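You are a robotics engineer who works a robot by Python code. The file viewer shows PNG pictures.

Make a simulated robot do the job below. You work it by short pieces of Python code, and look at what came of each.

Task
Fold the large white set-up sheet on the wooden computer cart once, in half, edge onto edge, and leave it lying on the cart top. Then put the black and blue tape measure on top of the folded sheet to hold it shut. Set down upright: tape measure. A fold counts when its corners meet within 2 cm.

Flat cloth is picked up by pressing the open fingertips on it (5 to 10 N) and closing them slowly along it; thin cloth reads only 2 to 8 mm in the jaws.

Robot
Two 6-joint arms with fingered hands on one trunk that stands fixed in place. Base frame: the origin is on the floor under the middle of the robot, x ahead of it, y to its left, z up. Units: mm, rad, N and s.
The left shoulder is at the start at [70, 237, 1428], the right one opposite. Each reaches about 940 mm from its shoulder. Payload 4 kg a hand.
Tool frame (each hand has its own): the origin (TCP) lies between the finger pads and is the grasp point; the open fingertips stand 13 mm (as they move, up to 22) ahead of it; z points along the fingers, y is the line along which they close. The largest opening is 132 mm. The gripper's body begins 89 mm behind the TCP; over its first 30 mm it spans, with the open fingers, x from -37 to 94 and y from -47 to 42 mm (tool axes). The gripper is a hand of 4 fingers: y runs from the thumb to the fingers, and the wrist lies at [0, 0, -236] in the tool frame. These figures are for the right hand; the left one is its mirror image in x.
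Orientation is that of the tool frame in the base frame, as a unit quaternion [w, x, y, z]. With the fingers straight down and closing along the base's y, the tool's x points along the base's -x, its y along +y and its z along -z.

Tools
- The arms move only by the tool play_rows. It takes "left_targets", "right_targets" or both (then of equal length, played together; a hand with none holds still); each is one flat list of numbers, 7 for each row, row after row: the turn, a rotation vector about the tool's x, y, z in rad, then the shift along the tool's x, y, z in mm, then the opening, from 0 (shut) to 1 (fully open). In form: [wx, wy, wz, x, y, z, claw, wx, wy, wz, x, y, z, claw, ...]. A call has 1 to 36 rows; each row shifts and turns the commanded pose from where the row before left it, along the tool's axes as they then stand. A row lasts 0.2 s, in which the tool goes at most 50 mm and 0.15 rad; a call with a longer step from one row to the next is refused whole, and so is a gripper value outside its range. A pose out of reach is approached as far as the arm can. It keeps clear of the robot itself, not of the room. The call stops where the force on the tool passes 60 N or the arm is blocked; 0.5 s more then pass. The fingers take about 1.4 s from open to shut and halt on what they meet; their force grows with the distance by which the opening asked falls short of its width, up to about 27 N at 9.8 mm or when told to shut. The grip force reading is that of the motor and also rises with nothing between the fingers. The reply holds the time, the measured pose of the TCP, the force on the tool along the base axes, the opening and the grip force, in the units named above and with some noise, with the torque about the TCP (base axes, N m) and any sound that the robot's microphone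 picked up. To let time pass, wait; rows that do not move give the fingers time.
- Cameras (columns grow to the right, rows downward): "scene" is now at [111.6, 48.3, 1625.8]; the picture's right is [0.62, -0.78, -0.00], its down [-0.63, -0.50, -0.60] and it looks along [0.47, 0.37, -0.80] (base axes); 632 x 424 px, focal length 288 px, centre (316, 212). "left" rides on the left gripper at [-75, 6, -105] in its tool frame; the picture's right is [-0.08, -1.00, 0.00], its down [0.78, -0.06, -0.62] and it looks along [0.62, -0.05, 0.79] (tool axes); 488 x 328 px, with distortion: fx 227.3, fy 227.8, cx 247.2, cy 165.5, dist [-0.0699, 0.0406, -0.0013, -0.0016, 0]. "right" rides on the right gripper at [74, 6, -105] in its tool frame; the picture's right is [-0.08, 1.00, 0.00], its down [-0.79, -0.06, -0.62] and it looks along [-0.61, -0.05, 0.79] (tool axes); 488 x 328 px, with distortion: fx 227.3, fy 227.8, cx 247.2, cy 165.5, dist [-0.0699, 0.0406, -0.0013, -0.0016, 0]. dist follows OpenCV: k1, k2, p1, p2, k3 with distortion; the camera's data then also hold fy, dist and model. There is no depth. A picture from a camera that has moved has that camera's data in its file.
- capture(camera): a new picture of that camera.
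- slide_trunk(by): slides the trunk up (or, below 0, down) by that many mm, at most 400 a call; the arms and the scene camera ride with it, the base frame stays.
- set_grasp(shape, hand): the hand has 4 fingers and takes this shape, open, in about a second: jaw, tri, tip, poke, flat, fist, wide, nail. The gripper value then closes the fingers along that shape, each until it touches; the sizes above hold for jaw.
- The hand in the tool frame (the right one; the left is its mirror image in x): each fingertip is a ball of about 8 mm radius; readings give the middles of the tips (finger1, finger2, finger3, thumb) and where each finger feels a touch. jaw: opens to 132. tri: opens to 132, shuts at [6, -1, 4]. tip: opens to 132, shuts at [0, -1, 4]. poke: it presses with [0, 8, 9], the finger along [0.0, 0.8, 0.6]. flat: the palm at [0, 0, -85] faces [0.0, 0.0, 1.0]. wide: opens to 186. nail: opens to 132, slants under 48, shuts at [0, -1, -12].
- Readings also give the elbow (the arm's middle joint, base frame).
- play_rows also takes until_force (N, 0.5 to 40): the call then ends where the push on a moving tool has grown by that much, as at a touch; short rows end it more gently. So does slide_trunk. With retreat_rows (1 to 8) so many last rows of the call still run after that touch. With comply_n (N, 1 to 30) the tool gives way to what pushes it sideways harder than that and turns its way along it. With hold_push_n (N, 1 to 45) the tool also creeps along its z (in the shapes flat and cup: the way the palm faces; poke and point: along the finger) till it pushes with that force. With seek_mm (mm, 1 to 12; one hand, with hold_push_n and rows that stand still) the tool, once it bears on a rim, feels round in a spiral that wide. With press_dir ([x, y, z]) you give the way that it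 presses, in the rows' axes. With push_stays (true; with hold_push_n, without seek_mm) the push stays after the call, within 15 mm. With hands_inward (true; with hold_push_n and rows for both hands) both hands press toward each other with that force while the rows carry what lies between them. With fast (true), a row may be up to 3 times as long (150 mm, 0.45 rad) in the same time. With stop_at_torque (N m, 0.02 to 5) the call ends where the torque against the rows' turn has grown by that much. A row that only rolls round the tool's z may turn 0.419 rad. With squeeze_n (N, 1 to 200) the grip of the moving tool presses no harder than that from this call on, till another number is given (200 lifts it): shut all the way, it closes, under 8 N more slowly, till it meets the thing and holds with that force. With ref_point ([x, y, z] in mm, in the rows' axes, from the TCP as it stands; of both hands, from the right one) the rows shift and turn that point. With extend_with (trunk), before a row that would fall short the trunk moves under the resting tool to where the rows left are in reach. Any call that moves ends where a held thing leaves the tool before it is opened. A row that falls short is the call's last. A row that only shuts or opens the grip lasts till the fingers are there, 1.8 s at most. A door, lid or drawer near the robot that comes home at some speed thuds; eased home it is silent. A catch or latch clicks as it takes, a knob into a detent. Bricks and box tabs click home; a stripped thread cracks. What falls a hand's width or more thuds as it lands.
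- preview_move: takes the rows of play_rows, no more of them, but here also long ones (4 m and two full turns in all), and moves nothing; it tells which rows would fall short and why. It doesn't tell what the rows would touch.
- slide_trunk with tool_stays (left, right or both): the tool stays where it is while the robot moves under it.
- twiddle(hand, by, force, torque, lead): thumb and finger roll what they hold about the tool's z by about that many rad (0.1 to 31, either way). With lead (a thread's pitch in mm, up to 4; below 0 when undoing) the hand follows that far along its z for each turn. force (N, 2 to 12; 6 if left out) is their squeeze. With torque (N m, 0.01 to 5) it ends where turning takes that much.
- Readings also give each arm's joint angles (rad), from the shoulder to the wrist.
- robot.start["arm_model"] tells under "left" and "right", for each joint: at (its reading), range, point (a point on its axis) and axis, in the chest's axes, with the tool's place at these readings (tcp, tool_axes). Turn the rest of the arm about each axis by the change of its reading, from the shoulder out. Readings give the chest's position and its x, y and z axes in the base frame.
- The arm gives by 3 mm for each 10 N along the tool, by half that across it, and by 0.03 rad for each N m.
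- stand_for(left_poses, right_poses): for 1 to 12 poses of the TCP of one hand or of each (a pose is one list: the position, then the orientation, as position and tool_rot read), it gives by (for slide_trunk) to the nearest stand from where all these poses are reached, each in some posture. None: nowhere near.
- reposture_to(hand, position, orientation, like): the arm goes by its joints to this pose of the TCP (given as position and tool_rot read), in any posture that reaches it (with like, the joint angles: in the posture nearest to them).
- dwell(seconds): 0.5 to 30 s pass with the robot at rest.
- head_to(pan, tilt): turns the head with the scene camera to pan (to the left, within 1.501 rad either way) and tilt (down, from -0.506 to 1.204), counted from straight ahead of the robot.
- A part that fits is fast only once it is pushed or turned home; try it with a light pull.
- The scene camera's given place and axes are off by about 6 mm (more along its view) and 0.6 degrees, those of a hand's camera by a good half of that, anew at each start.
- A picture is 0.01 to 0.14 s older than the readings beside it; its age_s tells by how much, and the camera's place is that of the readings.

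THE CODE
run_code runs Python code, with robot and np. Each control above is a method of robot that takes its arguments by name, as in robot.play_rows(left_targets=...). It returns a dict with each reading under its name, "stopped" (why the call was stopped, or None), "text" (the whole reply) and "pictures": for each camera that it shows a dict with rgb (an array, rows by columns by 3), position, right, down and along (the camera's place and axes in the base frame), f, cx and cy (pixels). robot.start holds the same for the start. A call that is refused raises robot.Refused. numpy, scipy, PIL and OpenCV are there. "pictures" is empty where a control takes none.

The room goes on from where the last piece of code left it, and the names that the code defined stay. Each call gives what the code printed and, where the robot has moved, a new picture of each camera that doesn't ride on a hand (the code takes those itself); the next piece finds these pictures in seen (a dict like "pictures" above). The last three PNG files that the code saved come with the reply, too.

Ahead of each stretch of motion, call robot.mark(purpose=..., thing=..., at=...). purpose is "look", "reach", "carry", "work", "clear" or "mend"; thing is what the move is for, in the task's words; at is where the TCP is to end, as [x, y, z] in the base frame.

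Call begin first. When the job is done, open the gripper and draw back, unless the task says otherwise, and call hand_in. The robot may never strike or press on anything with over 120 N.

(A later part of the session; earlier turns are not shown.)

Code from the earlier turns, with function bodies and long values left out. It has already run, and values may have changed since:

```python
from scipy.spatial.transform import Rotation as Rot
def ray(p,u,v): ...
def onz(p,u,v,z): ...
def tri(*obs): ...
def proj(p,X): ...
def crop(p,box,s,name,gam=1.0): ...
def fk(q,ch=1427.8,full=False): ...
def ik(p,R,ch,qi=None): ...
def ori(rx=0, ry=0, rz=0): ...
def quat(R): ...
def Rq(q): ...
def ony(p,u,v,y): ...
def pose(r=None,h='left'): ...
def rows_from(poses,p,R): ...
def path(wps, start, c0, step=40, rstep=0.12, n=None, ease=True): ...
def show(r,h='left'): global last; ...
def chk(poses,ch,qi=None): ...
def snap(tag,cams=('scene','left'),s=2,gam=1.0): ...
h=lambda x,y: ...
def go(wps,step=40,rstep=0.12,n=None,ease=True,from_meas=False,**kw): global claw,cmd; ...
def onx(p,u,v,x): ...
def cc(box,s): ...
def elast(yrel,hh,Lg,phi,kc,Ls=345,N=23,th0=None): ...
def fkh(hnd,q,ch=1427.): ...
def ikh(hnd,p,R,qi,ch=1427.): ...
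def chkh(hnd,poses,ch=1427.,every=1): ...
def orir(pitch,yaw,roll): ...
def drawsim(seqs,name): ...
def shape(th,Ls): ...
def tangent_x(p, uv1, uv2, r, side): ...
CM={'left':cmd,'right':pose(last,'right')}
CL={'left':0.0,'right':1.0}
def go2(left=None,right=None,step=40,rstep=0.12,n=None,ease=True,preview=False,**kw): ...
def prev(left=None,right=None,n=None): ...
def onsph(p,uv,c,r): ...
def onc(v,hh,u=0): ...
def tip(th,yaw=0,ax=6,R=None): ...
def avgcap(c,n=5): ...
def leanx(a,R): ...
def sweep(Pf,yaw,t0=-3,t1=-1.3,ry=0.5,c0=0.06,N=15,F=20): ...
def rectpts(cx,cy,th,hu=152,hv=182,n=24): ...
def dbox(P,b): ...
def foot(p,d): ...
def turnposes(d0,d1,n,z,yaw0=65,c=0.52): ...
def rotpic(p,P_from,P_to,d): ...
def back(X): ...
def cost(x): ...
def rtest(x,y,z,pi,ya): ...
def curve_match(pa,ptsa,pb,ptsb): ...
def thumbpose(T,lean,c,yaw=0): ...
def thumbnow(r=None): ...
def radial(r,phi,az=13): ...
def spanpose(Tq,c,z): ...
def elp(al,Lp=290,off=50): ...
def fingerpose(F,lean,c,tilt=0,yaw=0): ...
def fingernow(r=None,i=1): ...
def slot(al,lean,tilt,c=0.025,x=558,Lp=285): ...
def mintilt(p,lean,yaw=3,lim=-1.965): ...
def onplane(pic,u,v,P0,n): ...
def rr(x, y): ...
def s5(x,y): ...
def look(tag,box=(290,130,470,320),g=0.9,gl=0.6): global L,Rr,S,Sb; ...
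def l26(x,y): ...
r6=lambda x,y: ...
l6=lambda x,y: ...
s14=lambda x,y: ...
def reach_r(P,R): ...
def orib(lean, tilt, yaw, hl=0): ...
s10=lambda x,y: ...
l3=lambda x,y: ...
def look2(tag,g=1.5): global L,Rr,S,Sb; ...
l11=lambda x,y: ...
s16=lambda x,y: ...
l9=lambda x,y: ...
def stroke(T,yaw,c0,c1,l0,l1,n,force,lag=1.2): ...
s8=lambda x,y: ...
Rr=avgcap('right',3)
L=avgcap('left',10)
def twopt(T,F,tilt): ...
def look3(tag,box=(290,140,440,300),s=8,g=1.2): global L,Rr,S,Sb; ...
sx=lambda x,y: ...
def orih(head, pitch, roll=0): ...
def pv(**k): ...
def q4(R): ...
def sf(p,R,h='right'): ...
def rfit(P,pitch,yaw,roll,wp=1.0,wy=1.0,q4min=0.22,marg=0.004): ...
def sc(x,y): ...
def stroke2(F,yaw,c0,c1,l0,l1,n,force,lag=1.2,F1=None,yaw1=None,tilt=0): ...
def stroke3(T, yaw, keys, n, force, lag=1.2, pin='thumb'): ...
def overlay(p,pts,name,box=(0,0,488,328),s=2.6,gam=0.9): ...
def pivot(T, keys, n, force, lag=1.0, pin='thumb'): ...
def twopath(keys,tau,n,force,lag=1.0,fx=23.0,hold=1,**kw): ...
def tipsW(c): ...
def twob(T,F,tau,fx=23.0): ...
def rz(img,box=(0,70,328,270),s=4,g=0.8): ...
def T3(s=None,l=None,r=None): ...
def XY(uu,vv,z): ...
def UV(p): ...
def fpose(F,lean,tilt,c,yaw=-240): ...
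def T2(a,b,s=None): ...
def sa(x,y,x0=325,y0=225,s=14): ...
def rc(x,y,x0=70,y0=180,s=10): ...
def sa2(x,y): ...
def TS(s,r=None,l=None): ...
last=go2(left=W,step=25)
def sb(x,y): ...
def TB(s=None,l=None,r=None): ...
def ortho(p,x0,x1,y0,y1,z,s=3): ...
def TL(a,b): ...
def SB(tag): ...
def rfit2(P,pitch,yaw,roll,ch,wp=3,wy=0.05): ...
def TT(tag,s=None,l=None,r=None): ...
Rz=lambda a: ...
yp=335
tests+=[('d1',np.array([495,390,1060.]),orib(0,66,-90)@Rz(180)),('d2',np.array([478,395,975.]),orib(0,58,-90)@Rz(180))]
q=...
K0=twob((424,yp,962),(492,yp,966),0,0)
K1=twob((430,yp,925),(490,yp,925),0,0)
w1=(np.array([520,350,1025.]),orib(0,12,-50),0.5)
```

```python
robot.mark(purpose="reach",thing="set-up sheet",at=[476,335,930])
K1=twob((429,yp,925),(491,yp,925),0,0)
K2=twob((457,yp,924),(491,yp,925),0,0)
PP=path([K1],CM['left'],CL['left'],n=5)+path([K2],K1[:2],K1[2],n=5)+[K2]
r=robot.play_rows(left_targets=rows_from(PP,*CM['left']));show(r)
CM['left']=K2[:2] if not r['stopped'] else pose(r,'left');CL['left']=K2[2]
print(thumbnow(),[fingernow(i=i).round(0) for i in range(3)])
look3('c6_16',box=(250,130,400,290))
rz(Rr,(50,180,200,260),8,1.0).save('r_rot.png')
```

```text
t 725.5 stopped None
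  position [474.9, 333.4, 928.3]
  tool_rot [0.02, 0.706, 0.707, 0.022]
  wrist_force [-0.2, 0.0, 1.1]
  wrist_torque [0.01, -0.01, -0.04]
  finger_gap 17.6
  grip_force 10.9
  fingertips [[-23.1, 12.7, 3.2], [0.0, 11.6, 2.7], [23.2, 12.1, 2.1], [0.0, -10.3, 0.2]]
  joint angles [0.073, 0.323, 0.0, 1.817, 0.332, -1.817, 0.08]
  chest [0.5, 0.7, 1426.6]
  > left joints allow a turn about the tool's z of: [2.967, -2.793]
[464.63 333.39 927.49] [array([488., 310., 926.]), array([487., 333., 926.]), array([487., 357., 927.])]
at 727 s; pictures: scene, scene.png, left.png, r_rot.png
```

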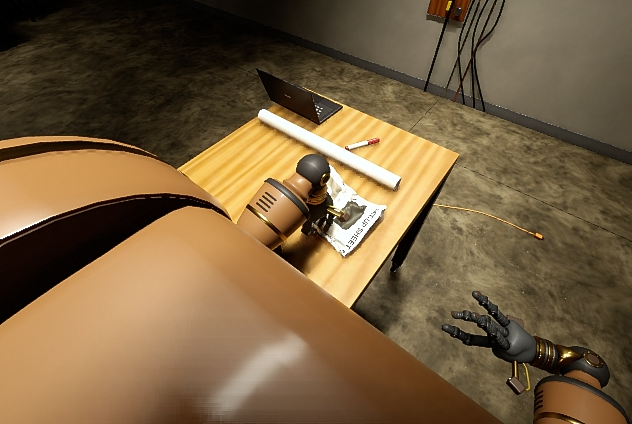

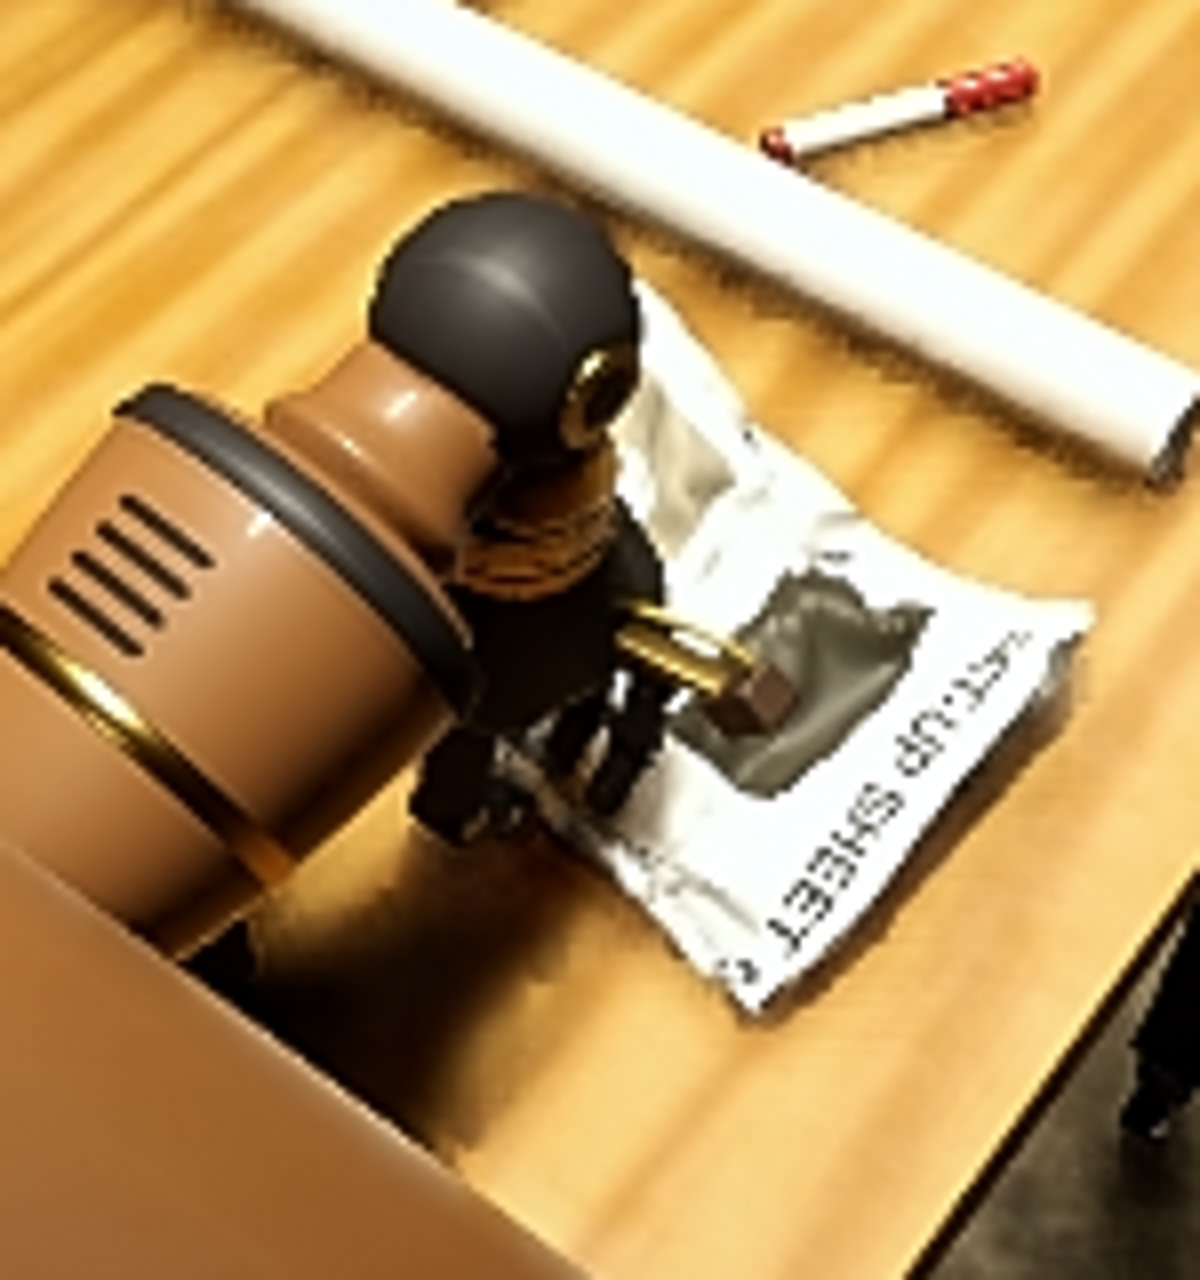

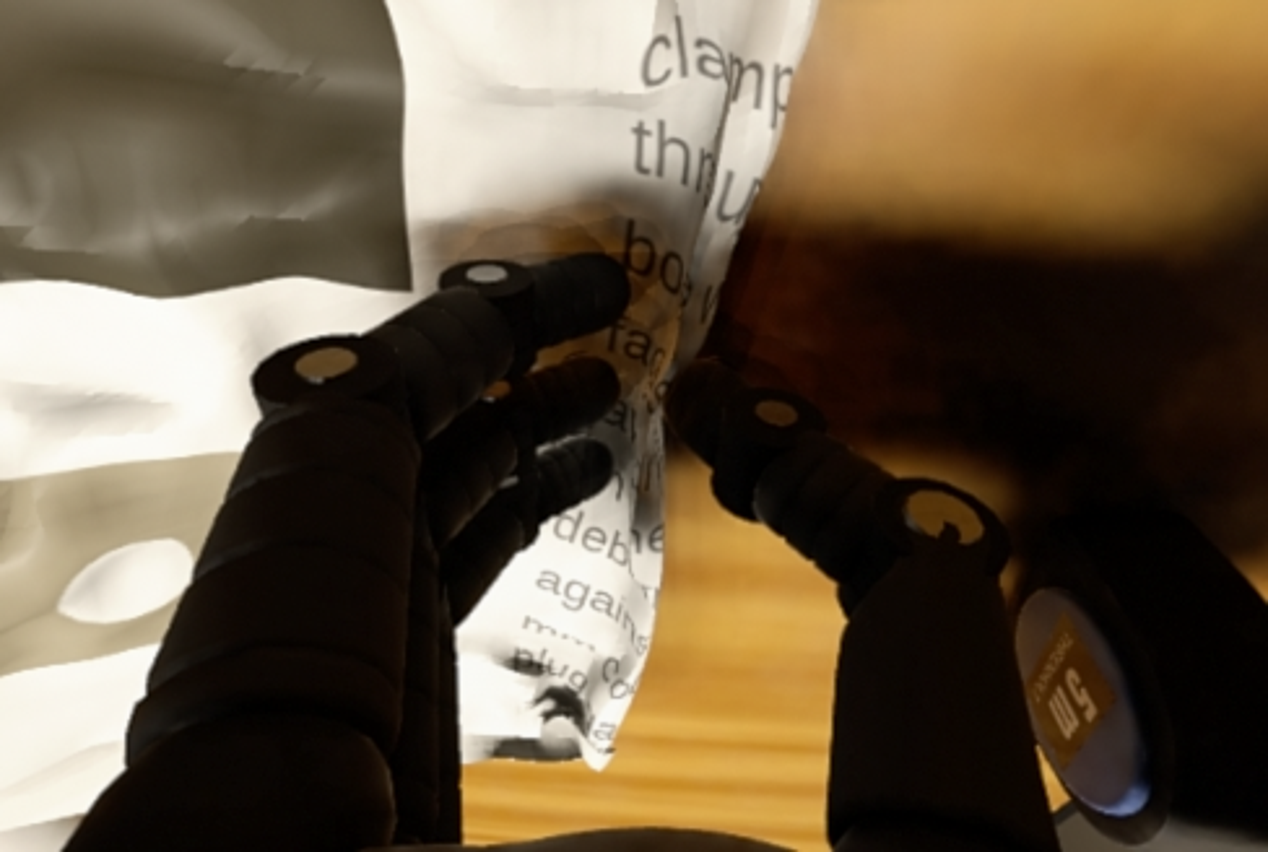

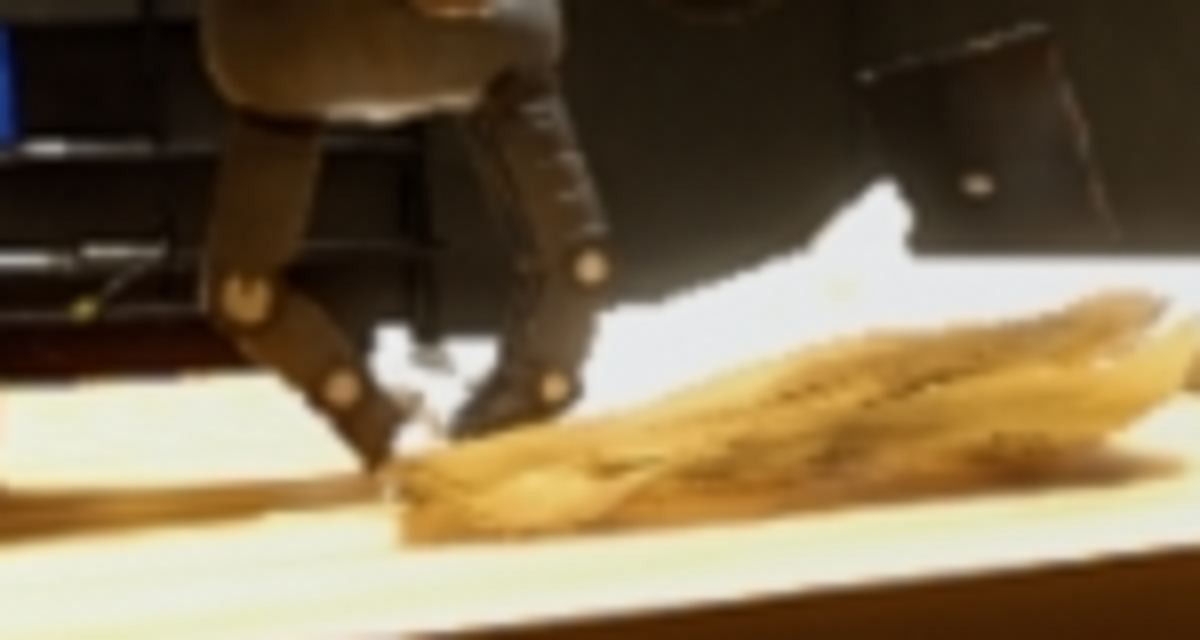

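```python
Lx=avgcap('left',12)
crop(Lx,(190,70,320,220),9,'left.png',0.5)
crop(avgcap('scene',10),(300,215,345,250),24,'scene.png',0.6)
print(r['text'])
```

```text
t: 725.5
left_position: [474.9, 333.4, 928.3]
left_tool_rot: [0.02, 0.706, 0.707, 0.022]
left_wrist_force: [-0.2, 0.0, 1.1]
left_wrist_torque: [0.01, -0.01, -0.04]
left_finger_gap: 17.6
left_grip_force: 10.9
left_shape: wide
left_fingertips: [[-23.1, 12.7, 3.2], [0.0, 11.6, 2.7], [23.2, 12.1, 2.1], [0.0, -10.3, 0.2]]
left_joint angles: [0.073, 0.323, 0.0, 1.817, 0.332, -1.817, 0.08]
left_elbow: [127.7, 348.7, 1090.4]
right_position: [442.0, -71.0, 967.0]
right_tool_rot: [-0.102, -0.085, 0.732, 0.669]
right_wrist_force: [-0.4, -0.9, 0.1]
right_wrist_torque: [-0.01, -0.02, 0.02]
right_finger_gap: 58.2
right_grip_force: 0.1
right_shape: tip
right_fingertips: [[23.2, 103.5, -12.4], [-0.1, 36.7, 4.7], [-23.0, 102.9, -11.8], [0.6, -38.8, 3.7]]
right_joint angles: [0.211, 0.119, 0.0, 1.152, 1.536, -1.861, -1.777]
right_elbow: [174.4, -277.2, 1085.4]
left joints allow a turn about the tool's z of: [2.967, -2.793]
trunk travel left (down, up): [-910.0, 30.0]
chest position: [0.5, 0.7, 1426.6]
chest axes: [[1.0, 0.0, -0.0005], [0.0, 1.0, 0.0], [0.0005, 0.0, 1.0]]
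head pan, tilt: [0.67, 0.923]
at 727 s; pictures: left.png, scene.png
```

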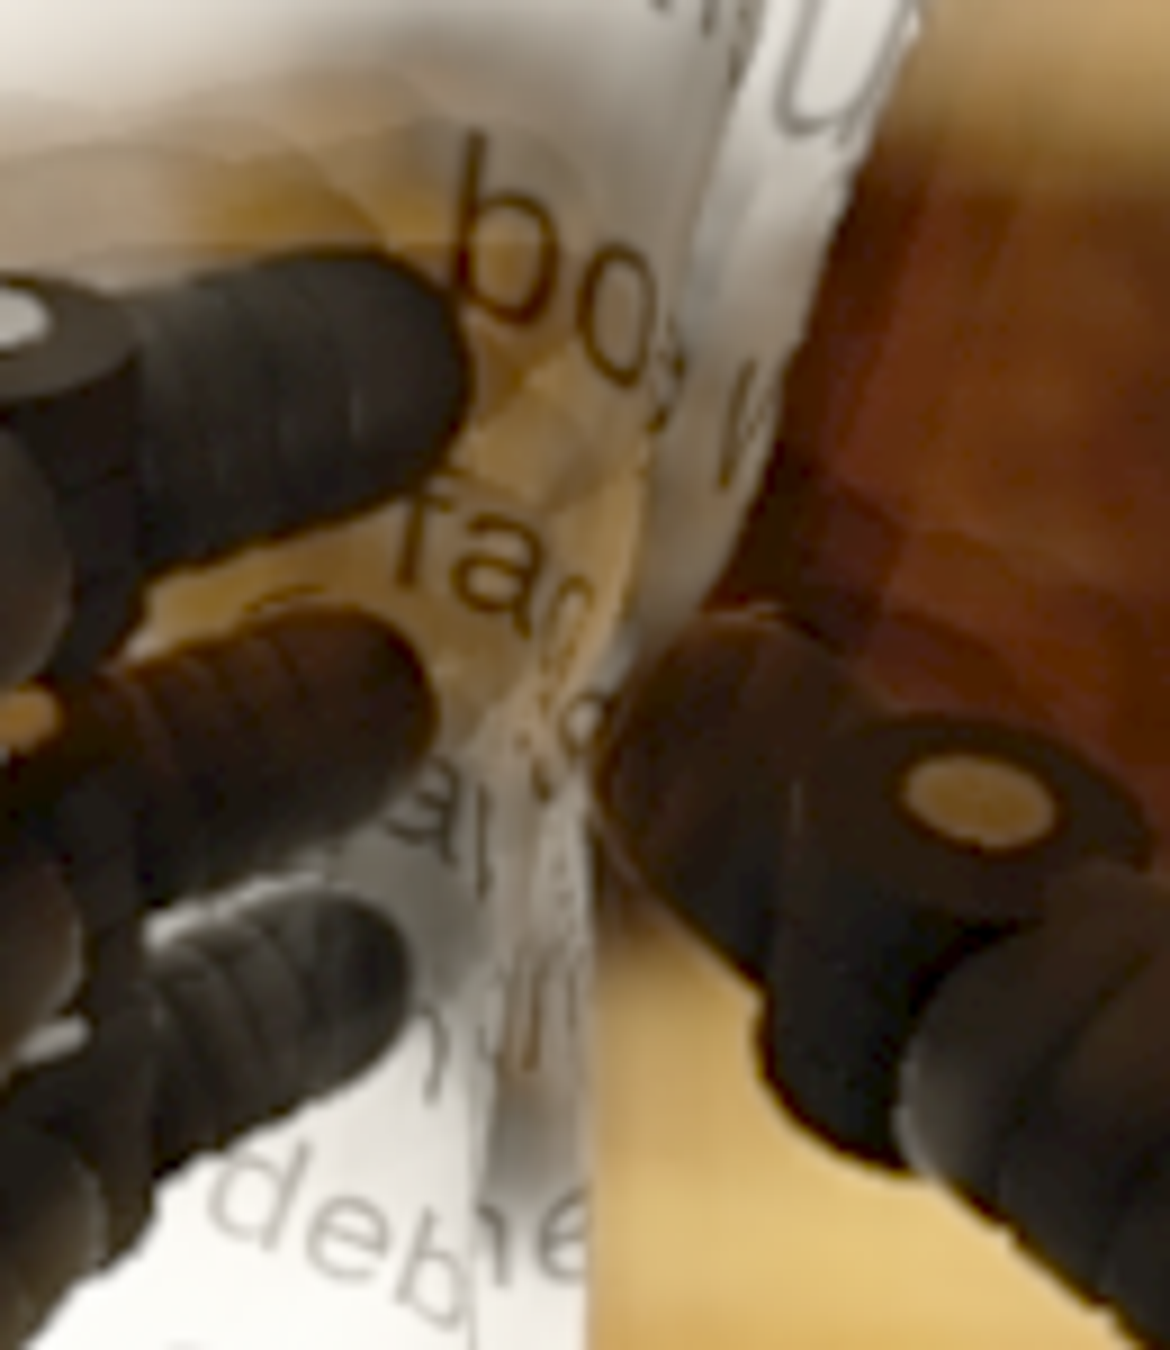

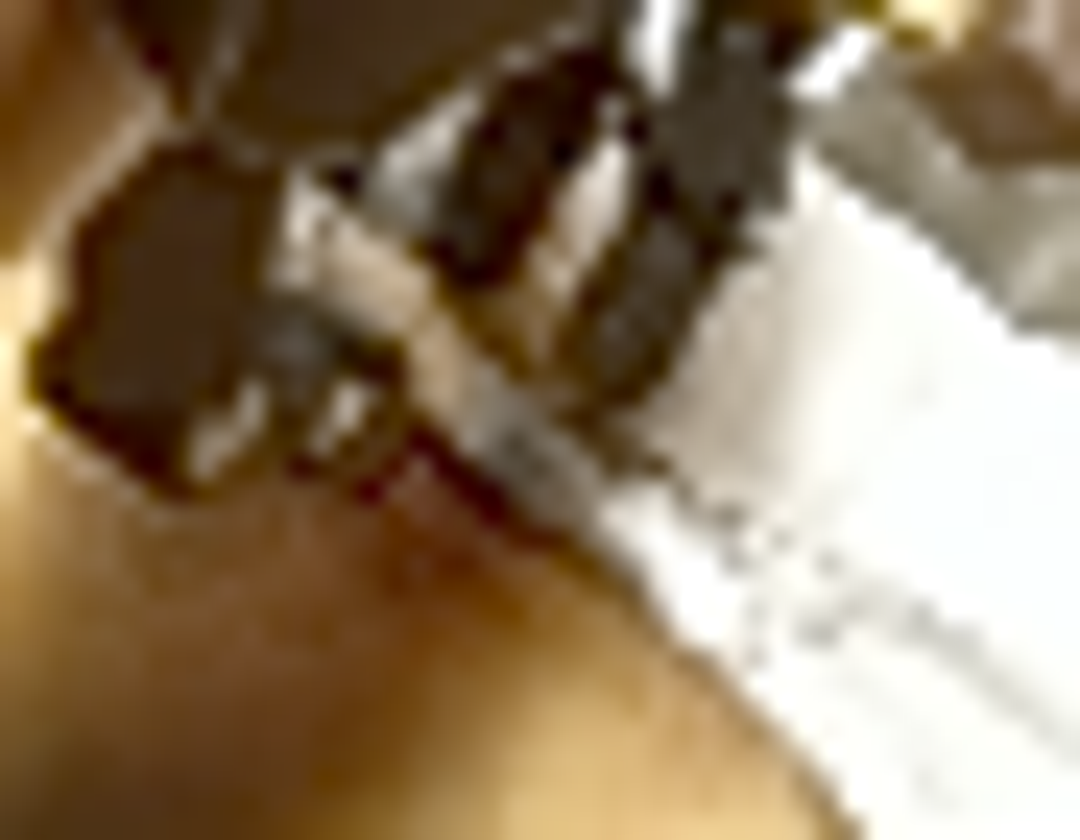

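```python
CM['left']=pose(last,'left');p,R=CM['left']
robot.mark(purpose="work",thing="set-up sheet",at=[485,335,985])
CL['left']=0.03
r=go2(left=[(np.array([478,334,950.]),orib(0,6,-90),0.03),(np.array([485,335,985.]),orib(0,16,-90),0.03)],n=7)
look3('c6_17',box=(250,130,400,290))
```

```text
t 728.5 stopped None
  position [484.9, 335.4, 985.9]
  tool_rot [0.101, 0.702, 0.698, 0.099]
  wrist_force [0.1, 0.9, 0.6]
  wrist_torque [-0.01, 0.0, 0.03]
  finger_gap 3.8
  grip_force 1.4
  fingertips [[-23.2, 7.0, 4.4], [0.5, 9.5, 5.2], [23.4, 8.1, 3.4], [0.5, -8.3, 2.1]]
  joint angles [-0.009, 0.445, 0.0, 2.035, 0.431, -1.7, 0.192]
  chest [0.3, 0.9, 1426.7]
  > left joints allow a turn about the tool's z of: [3.142, -2.793]
at 729 s; pictures: scene, scene.png, left.png, r_rot.png
```

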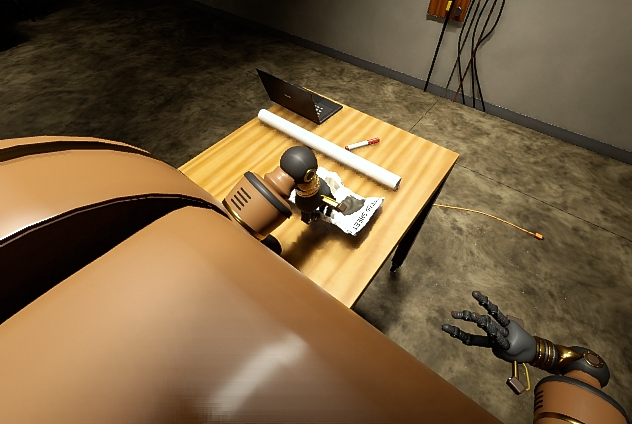

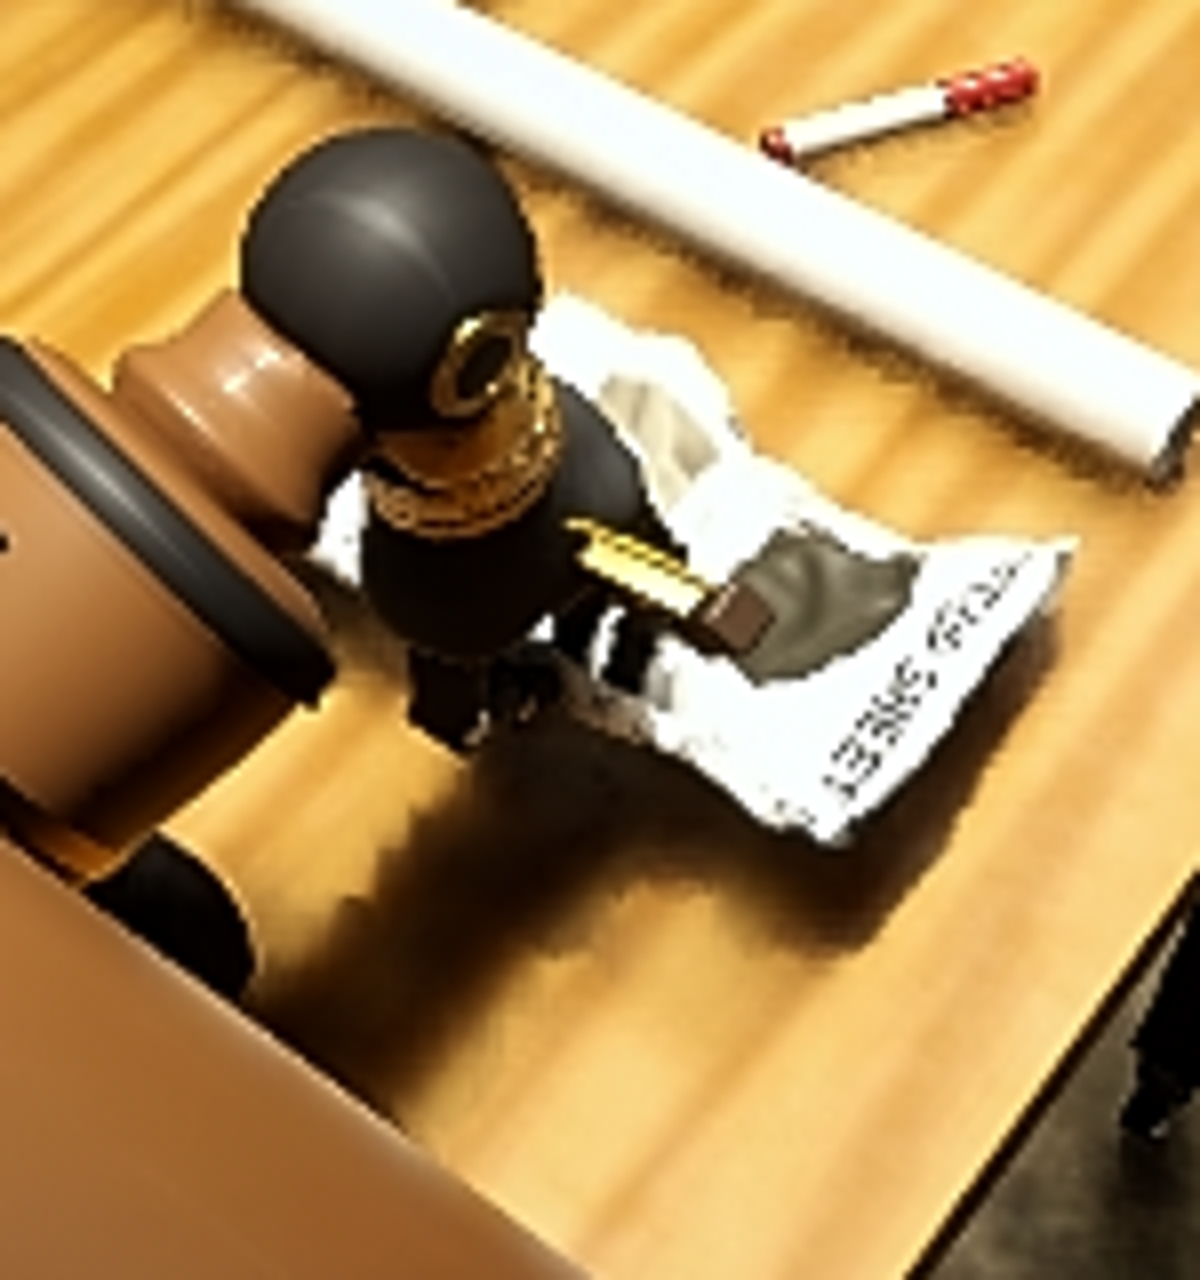

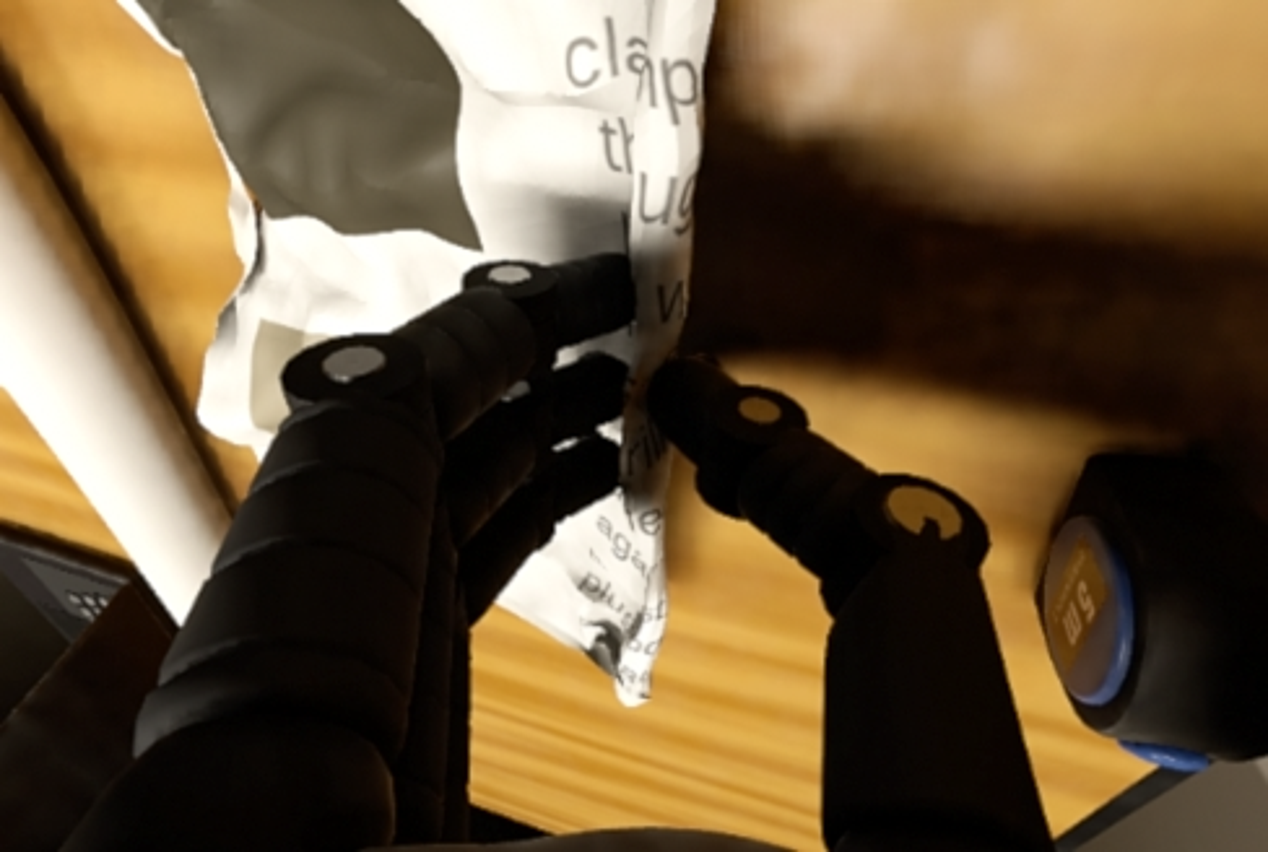

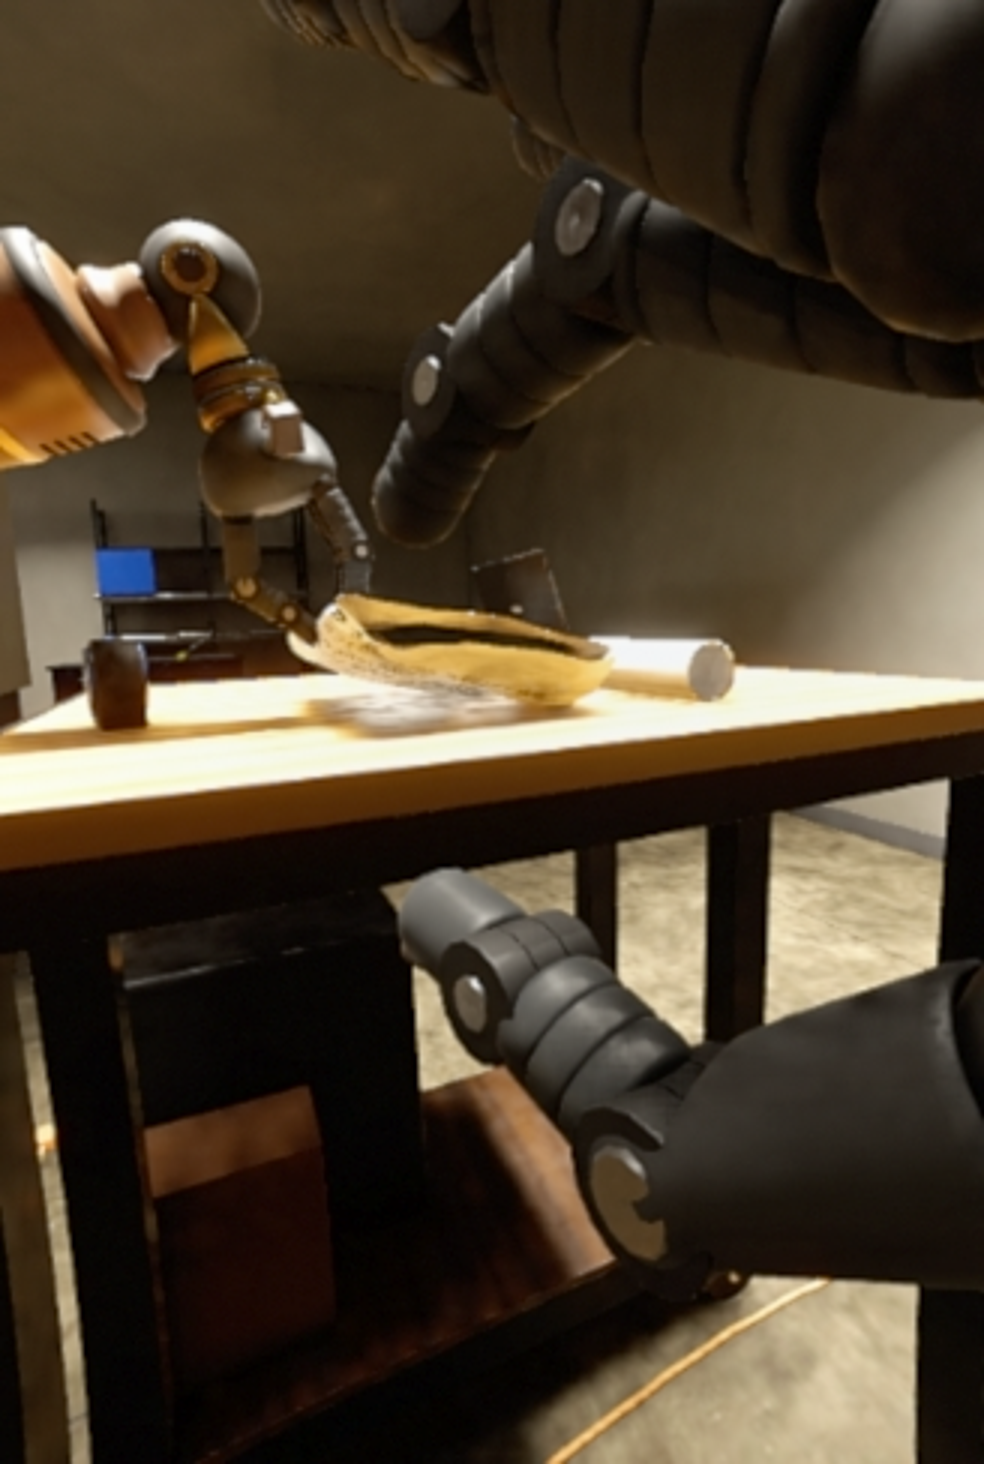

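```python
robot.mark(purpose="mend",thing="set-up sheet",at=[468,334,929])
Kd=(np.array([468,334,929.]),orib(0,2,-90),0.03)
r=go2(left=[(np.array([474,334,955.]),orib(0,8,-90),0.03),Kd],n=7)
Ko=(np.array([468,334,931.]),orib(0,2,-90),0.28)
Ku=(np.array([485,334,1000.]),orib(0,9,-90),0.62)
PP=path([Ko],CM['left'],0.03,n=3,ease=False)+path([Ku],Ko[:2],Ko[2],n=5)
r=robot.play_rows(left_targets=rows_from(PP,*CM['left']));show(r)
CM['left']=Ku[:2] if not r['stopped'] else pose(r,'left');CL['left']=Ku[2]
look3('c6_18',box=(250,130,400,290))
rz(Rr,(50,180,200,260),8,1.0).save('r_rot.png')
```

```text
t 731.0 stopped None
  position [468.5, 335.1, 932.0]
  tool_rot [0.013, 0.71, 0.704, 0.014]
  wrist_force [0.7, -0.2, 2.2]
  wrist_torque [0.01, -0.03, 0.0]
  finger_gap 2.9
  grip_force 0.2
  fingertips [[-23.1, 7.3, 5.2], [0.5, 9.5, 5.2], [22.4, 9.0, 5.0], [-0.2, -11.4, 3.2]]
  joint angles [0.07, 0.332, 0.0, 1.824, 0.344, -1.841, 0.079]
  chest [0.2, 0.4, 1426.7]
  > left joints allow a turn about the tool's z of: [2.967, -2.793]
t 734.8 stopped None
  position [483.9, 335.5, 1000.1]
  tool_rot [0.058, 0.707, 0.702, 0.057]
  wrist_force [0.1, -0.1, 0.2]
  wrist_torque [-0.02, 0.01, 0.0]
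  finger_gap 105.7
  grip_force 0.1
  fingertips [[-22.9, 65.2, 5.2], [0.3, 64.9, 6.5], [22.9, 65.3, 6.3], [-0.6, -64.6, 3.9]]
  joint angles [0.094, 0.412, 0.0, 1.99, 0.433, -1.885, 0.166]
  chest [0.2, 0.9, 1426.7]
  > left joints allow a turn about the tool's z of: [3.142, -2.793]
at 735 s; pictures: scene, scene.png, left.png, r_rot.png
```

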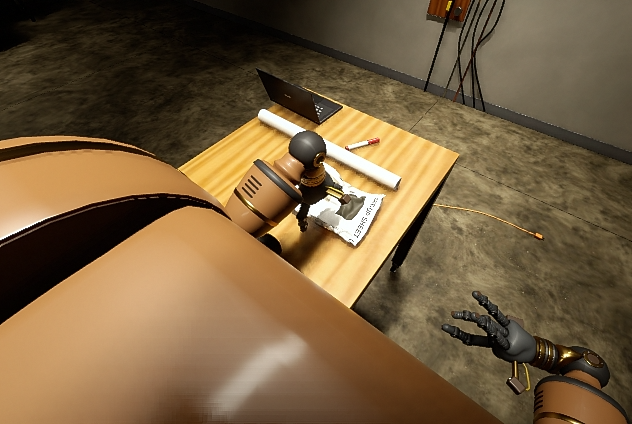

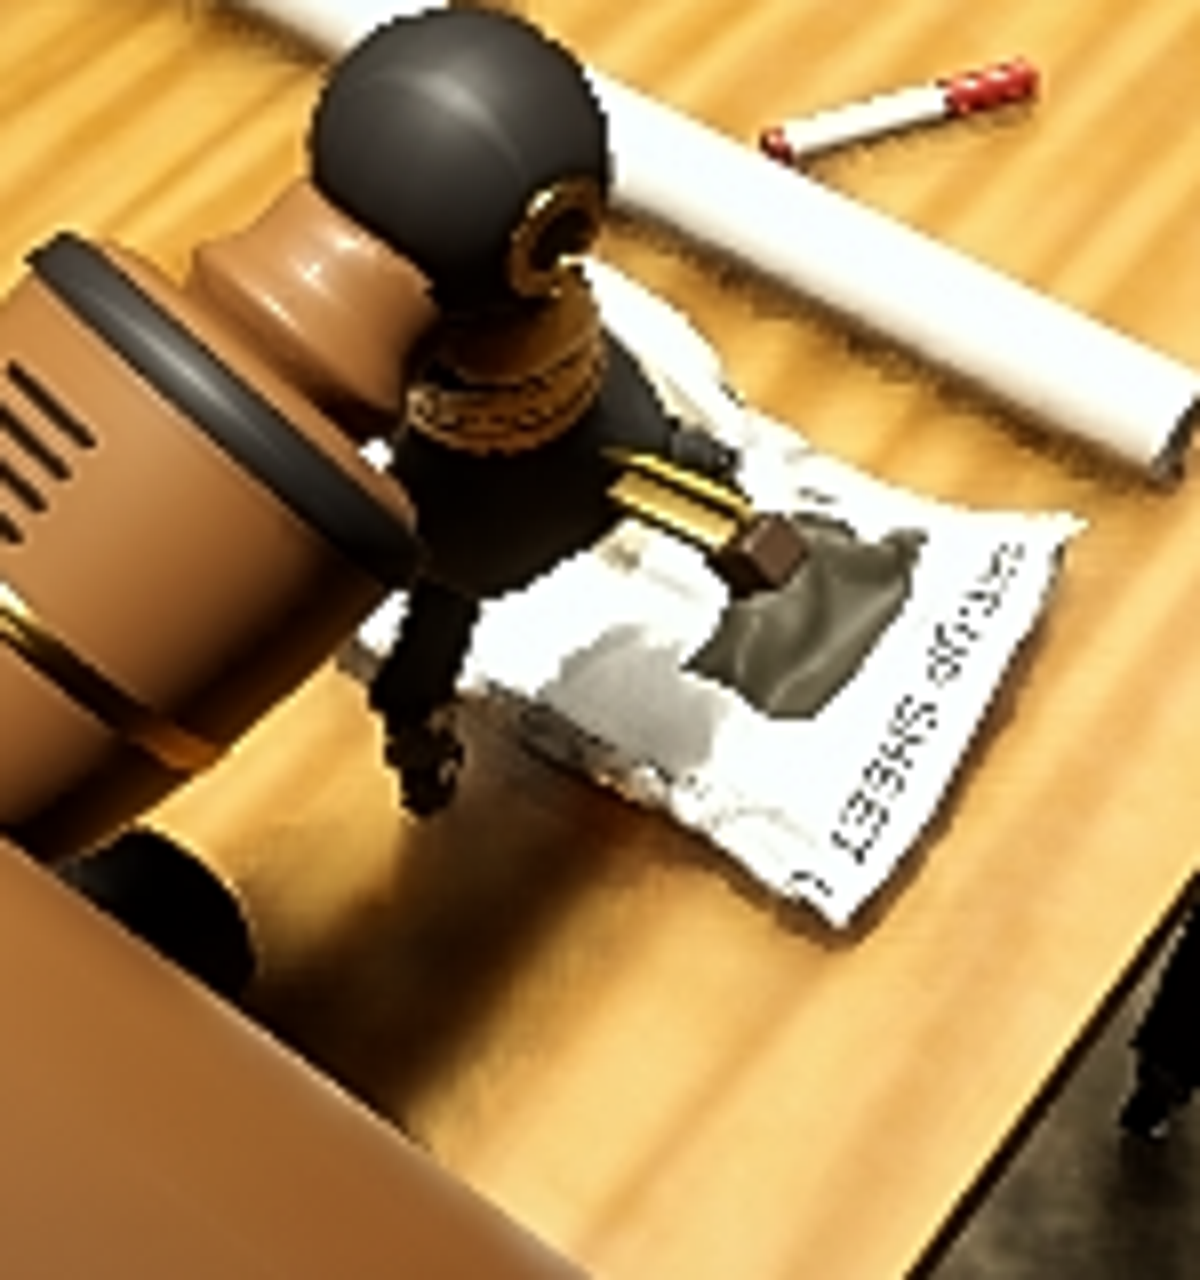

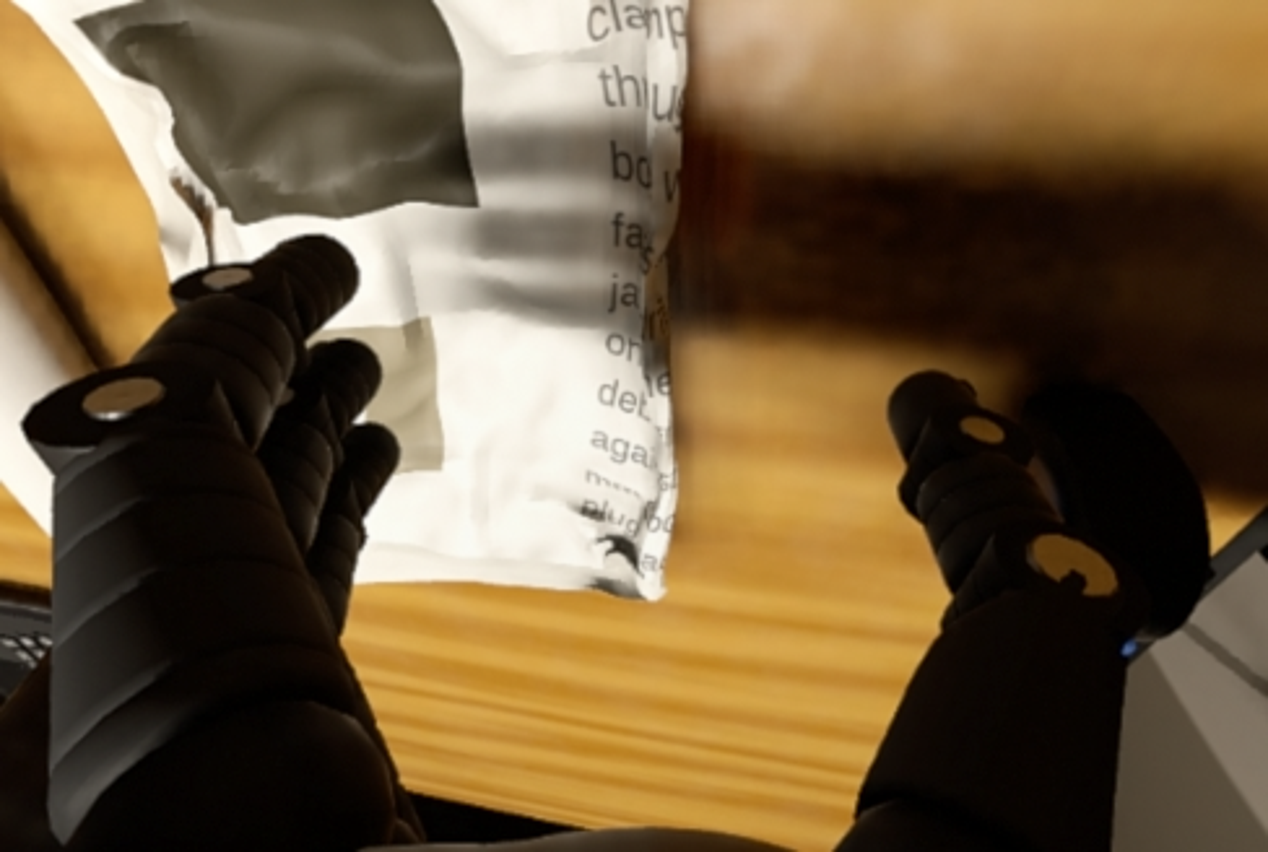

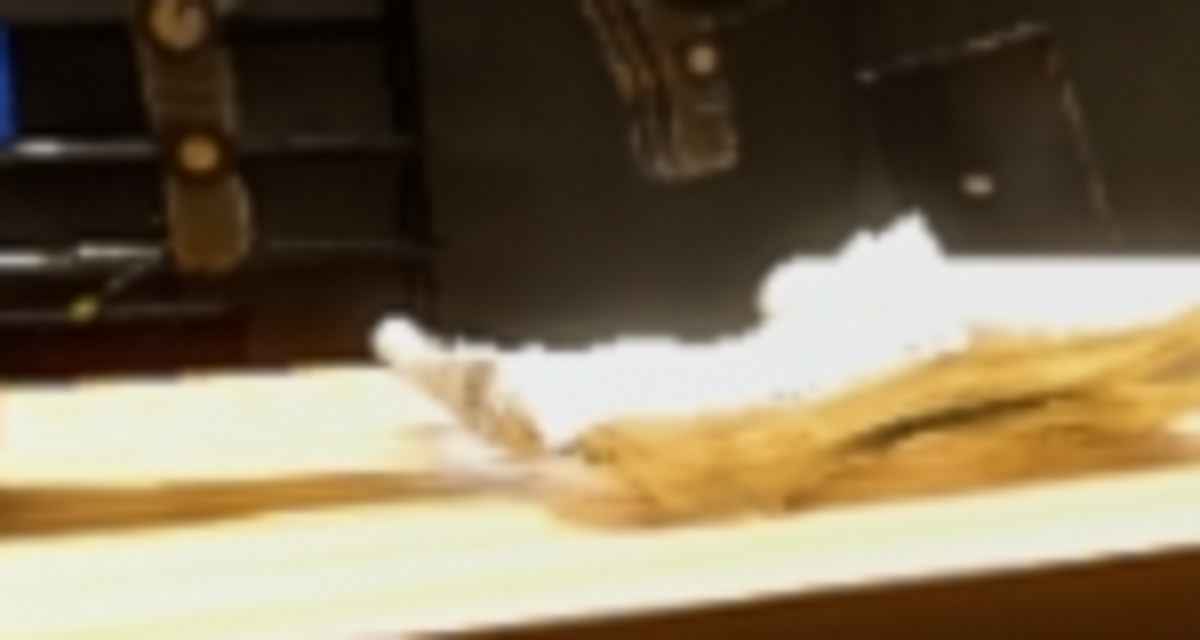

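```python
Lx=avgcap('left',12)
crop(Lx,(205,0,285,130),10,'left.png',1.3)
crop(Lx,(205,110,285,240),10,'left2.png',1.3)
rz(avgcap('right',12),(88,212,140,250),24,1.5).save('r_rot.png')
print(Lx['position'])
print('apex',TB(s=(843,928),r=(362,708)),'drB',TB(s=(682,667),l=(479,207)))
for nm,uv in dict(c=(588,22),b=(612,165),j=(608,295),d=(598,393),e_c=(686,25),e_b=(682,170),e_j=(675,300),e_d=(675,400),tip=(655,598)).items():
    print(nm,[onz(L,*l26(*uv),z).round(0)[:2].tolist() for z in (920,930,940,950)])
```

```text
[ 473.7  261.3 1103.8]
apex (array([481., 211., 938.]), array([2.2, 2.2])) drB (array([560., 331., 907.]), array([1.8, 1.8]))
c [[519.0, 271.0], [516.0, 271.0], [514.0, 270.0], [511.0, 270.0]]
b [[511.0, 307.0], [509.0, 305.0], [507.0, 302.0], [505.0, 300.0]]
j [[510.0, 349.0], [508.0, 345.0], [506.0, 340.0], [504.0, 335.0]]
d [[513.0, 390.0], [511.0, 383.0], [509.0, 376.0], [507.0, 369.0]]
e_c [[492.0, 270.0], [491.0, 270.0], [490.0, 269.0], [489.0, 269.0]]
e_b [[490.0, 306.0], [489.0, 304.0], [488.0, 301.0], [487.0, 299.0]]
e_j [[487.0, 348.0], [487.0, 343.0], [486.0, 338.0], [485.0, 334.0]]
e_d [[483.0, 388.0], [483.0, 381.0], [482.0, 374.0], [482.0, 367.0]]
tip [[481.0, 510.0], [481.0, 496.0], [480.0, 483.0], [480.0, 469.0]]
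at 735 s; pictures: left.png, left2.png, r_rot.png
```

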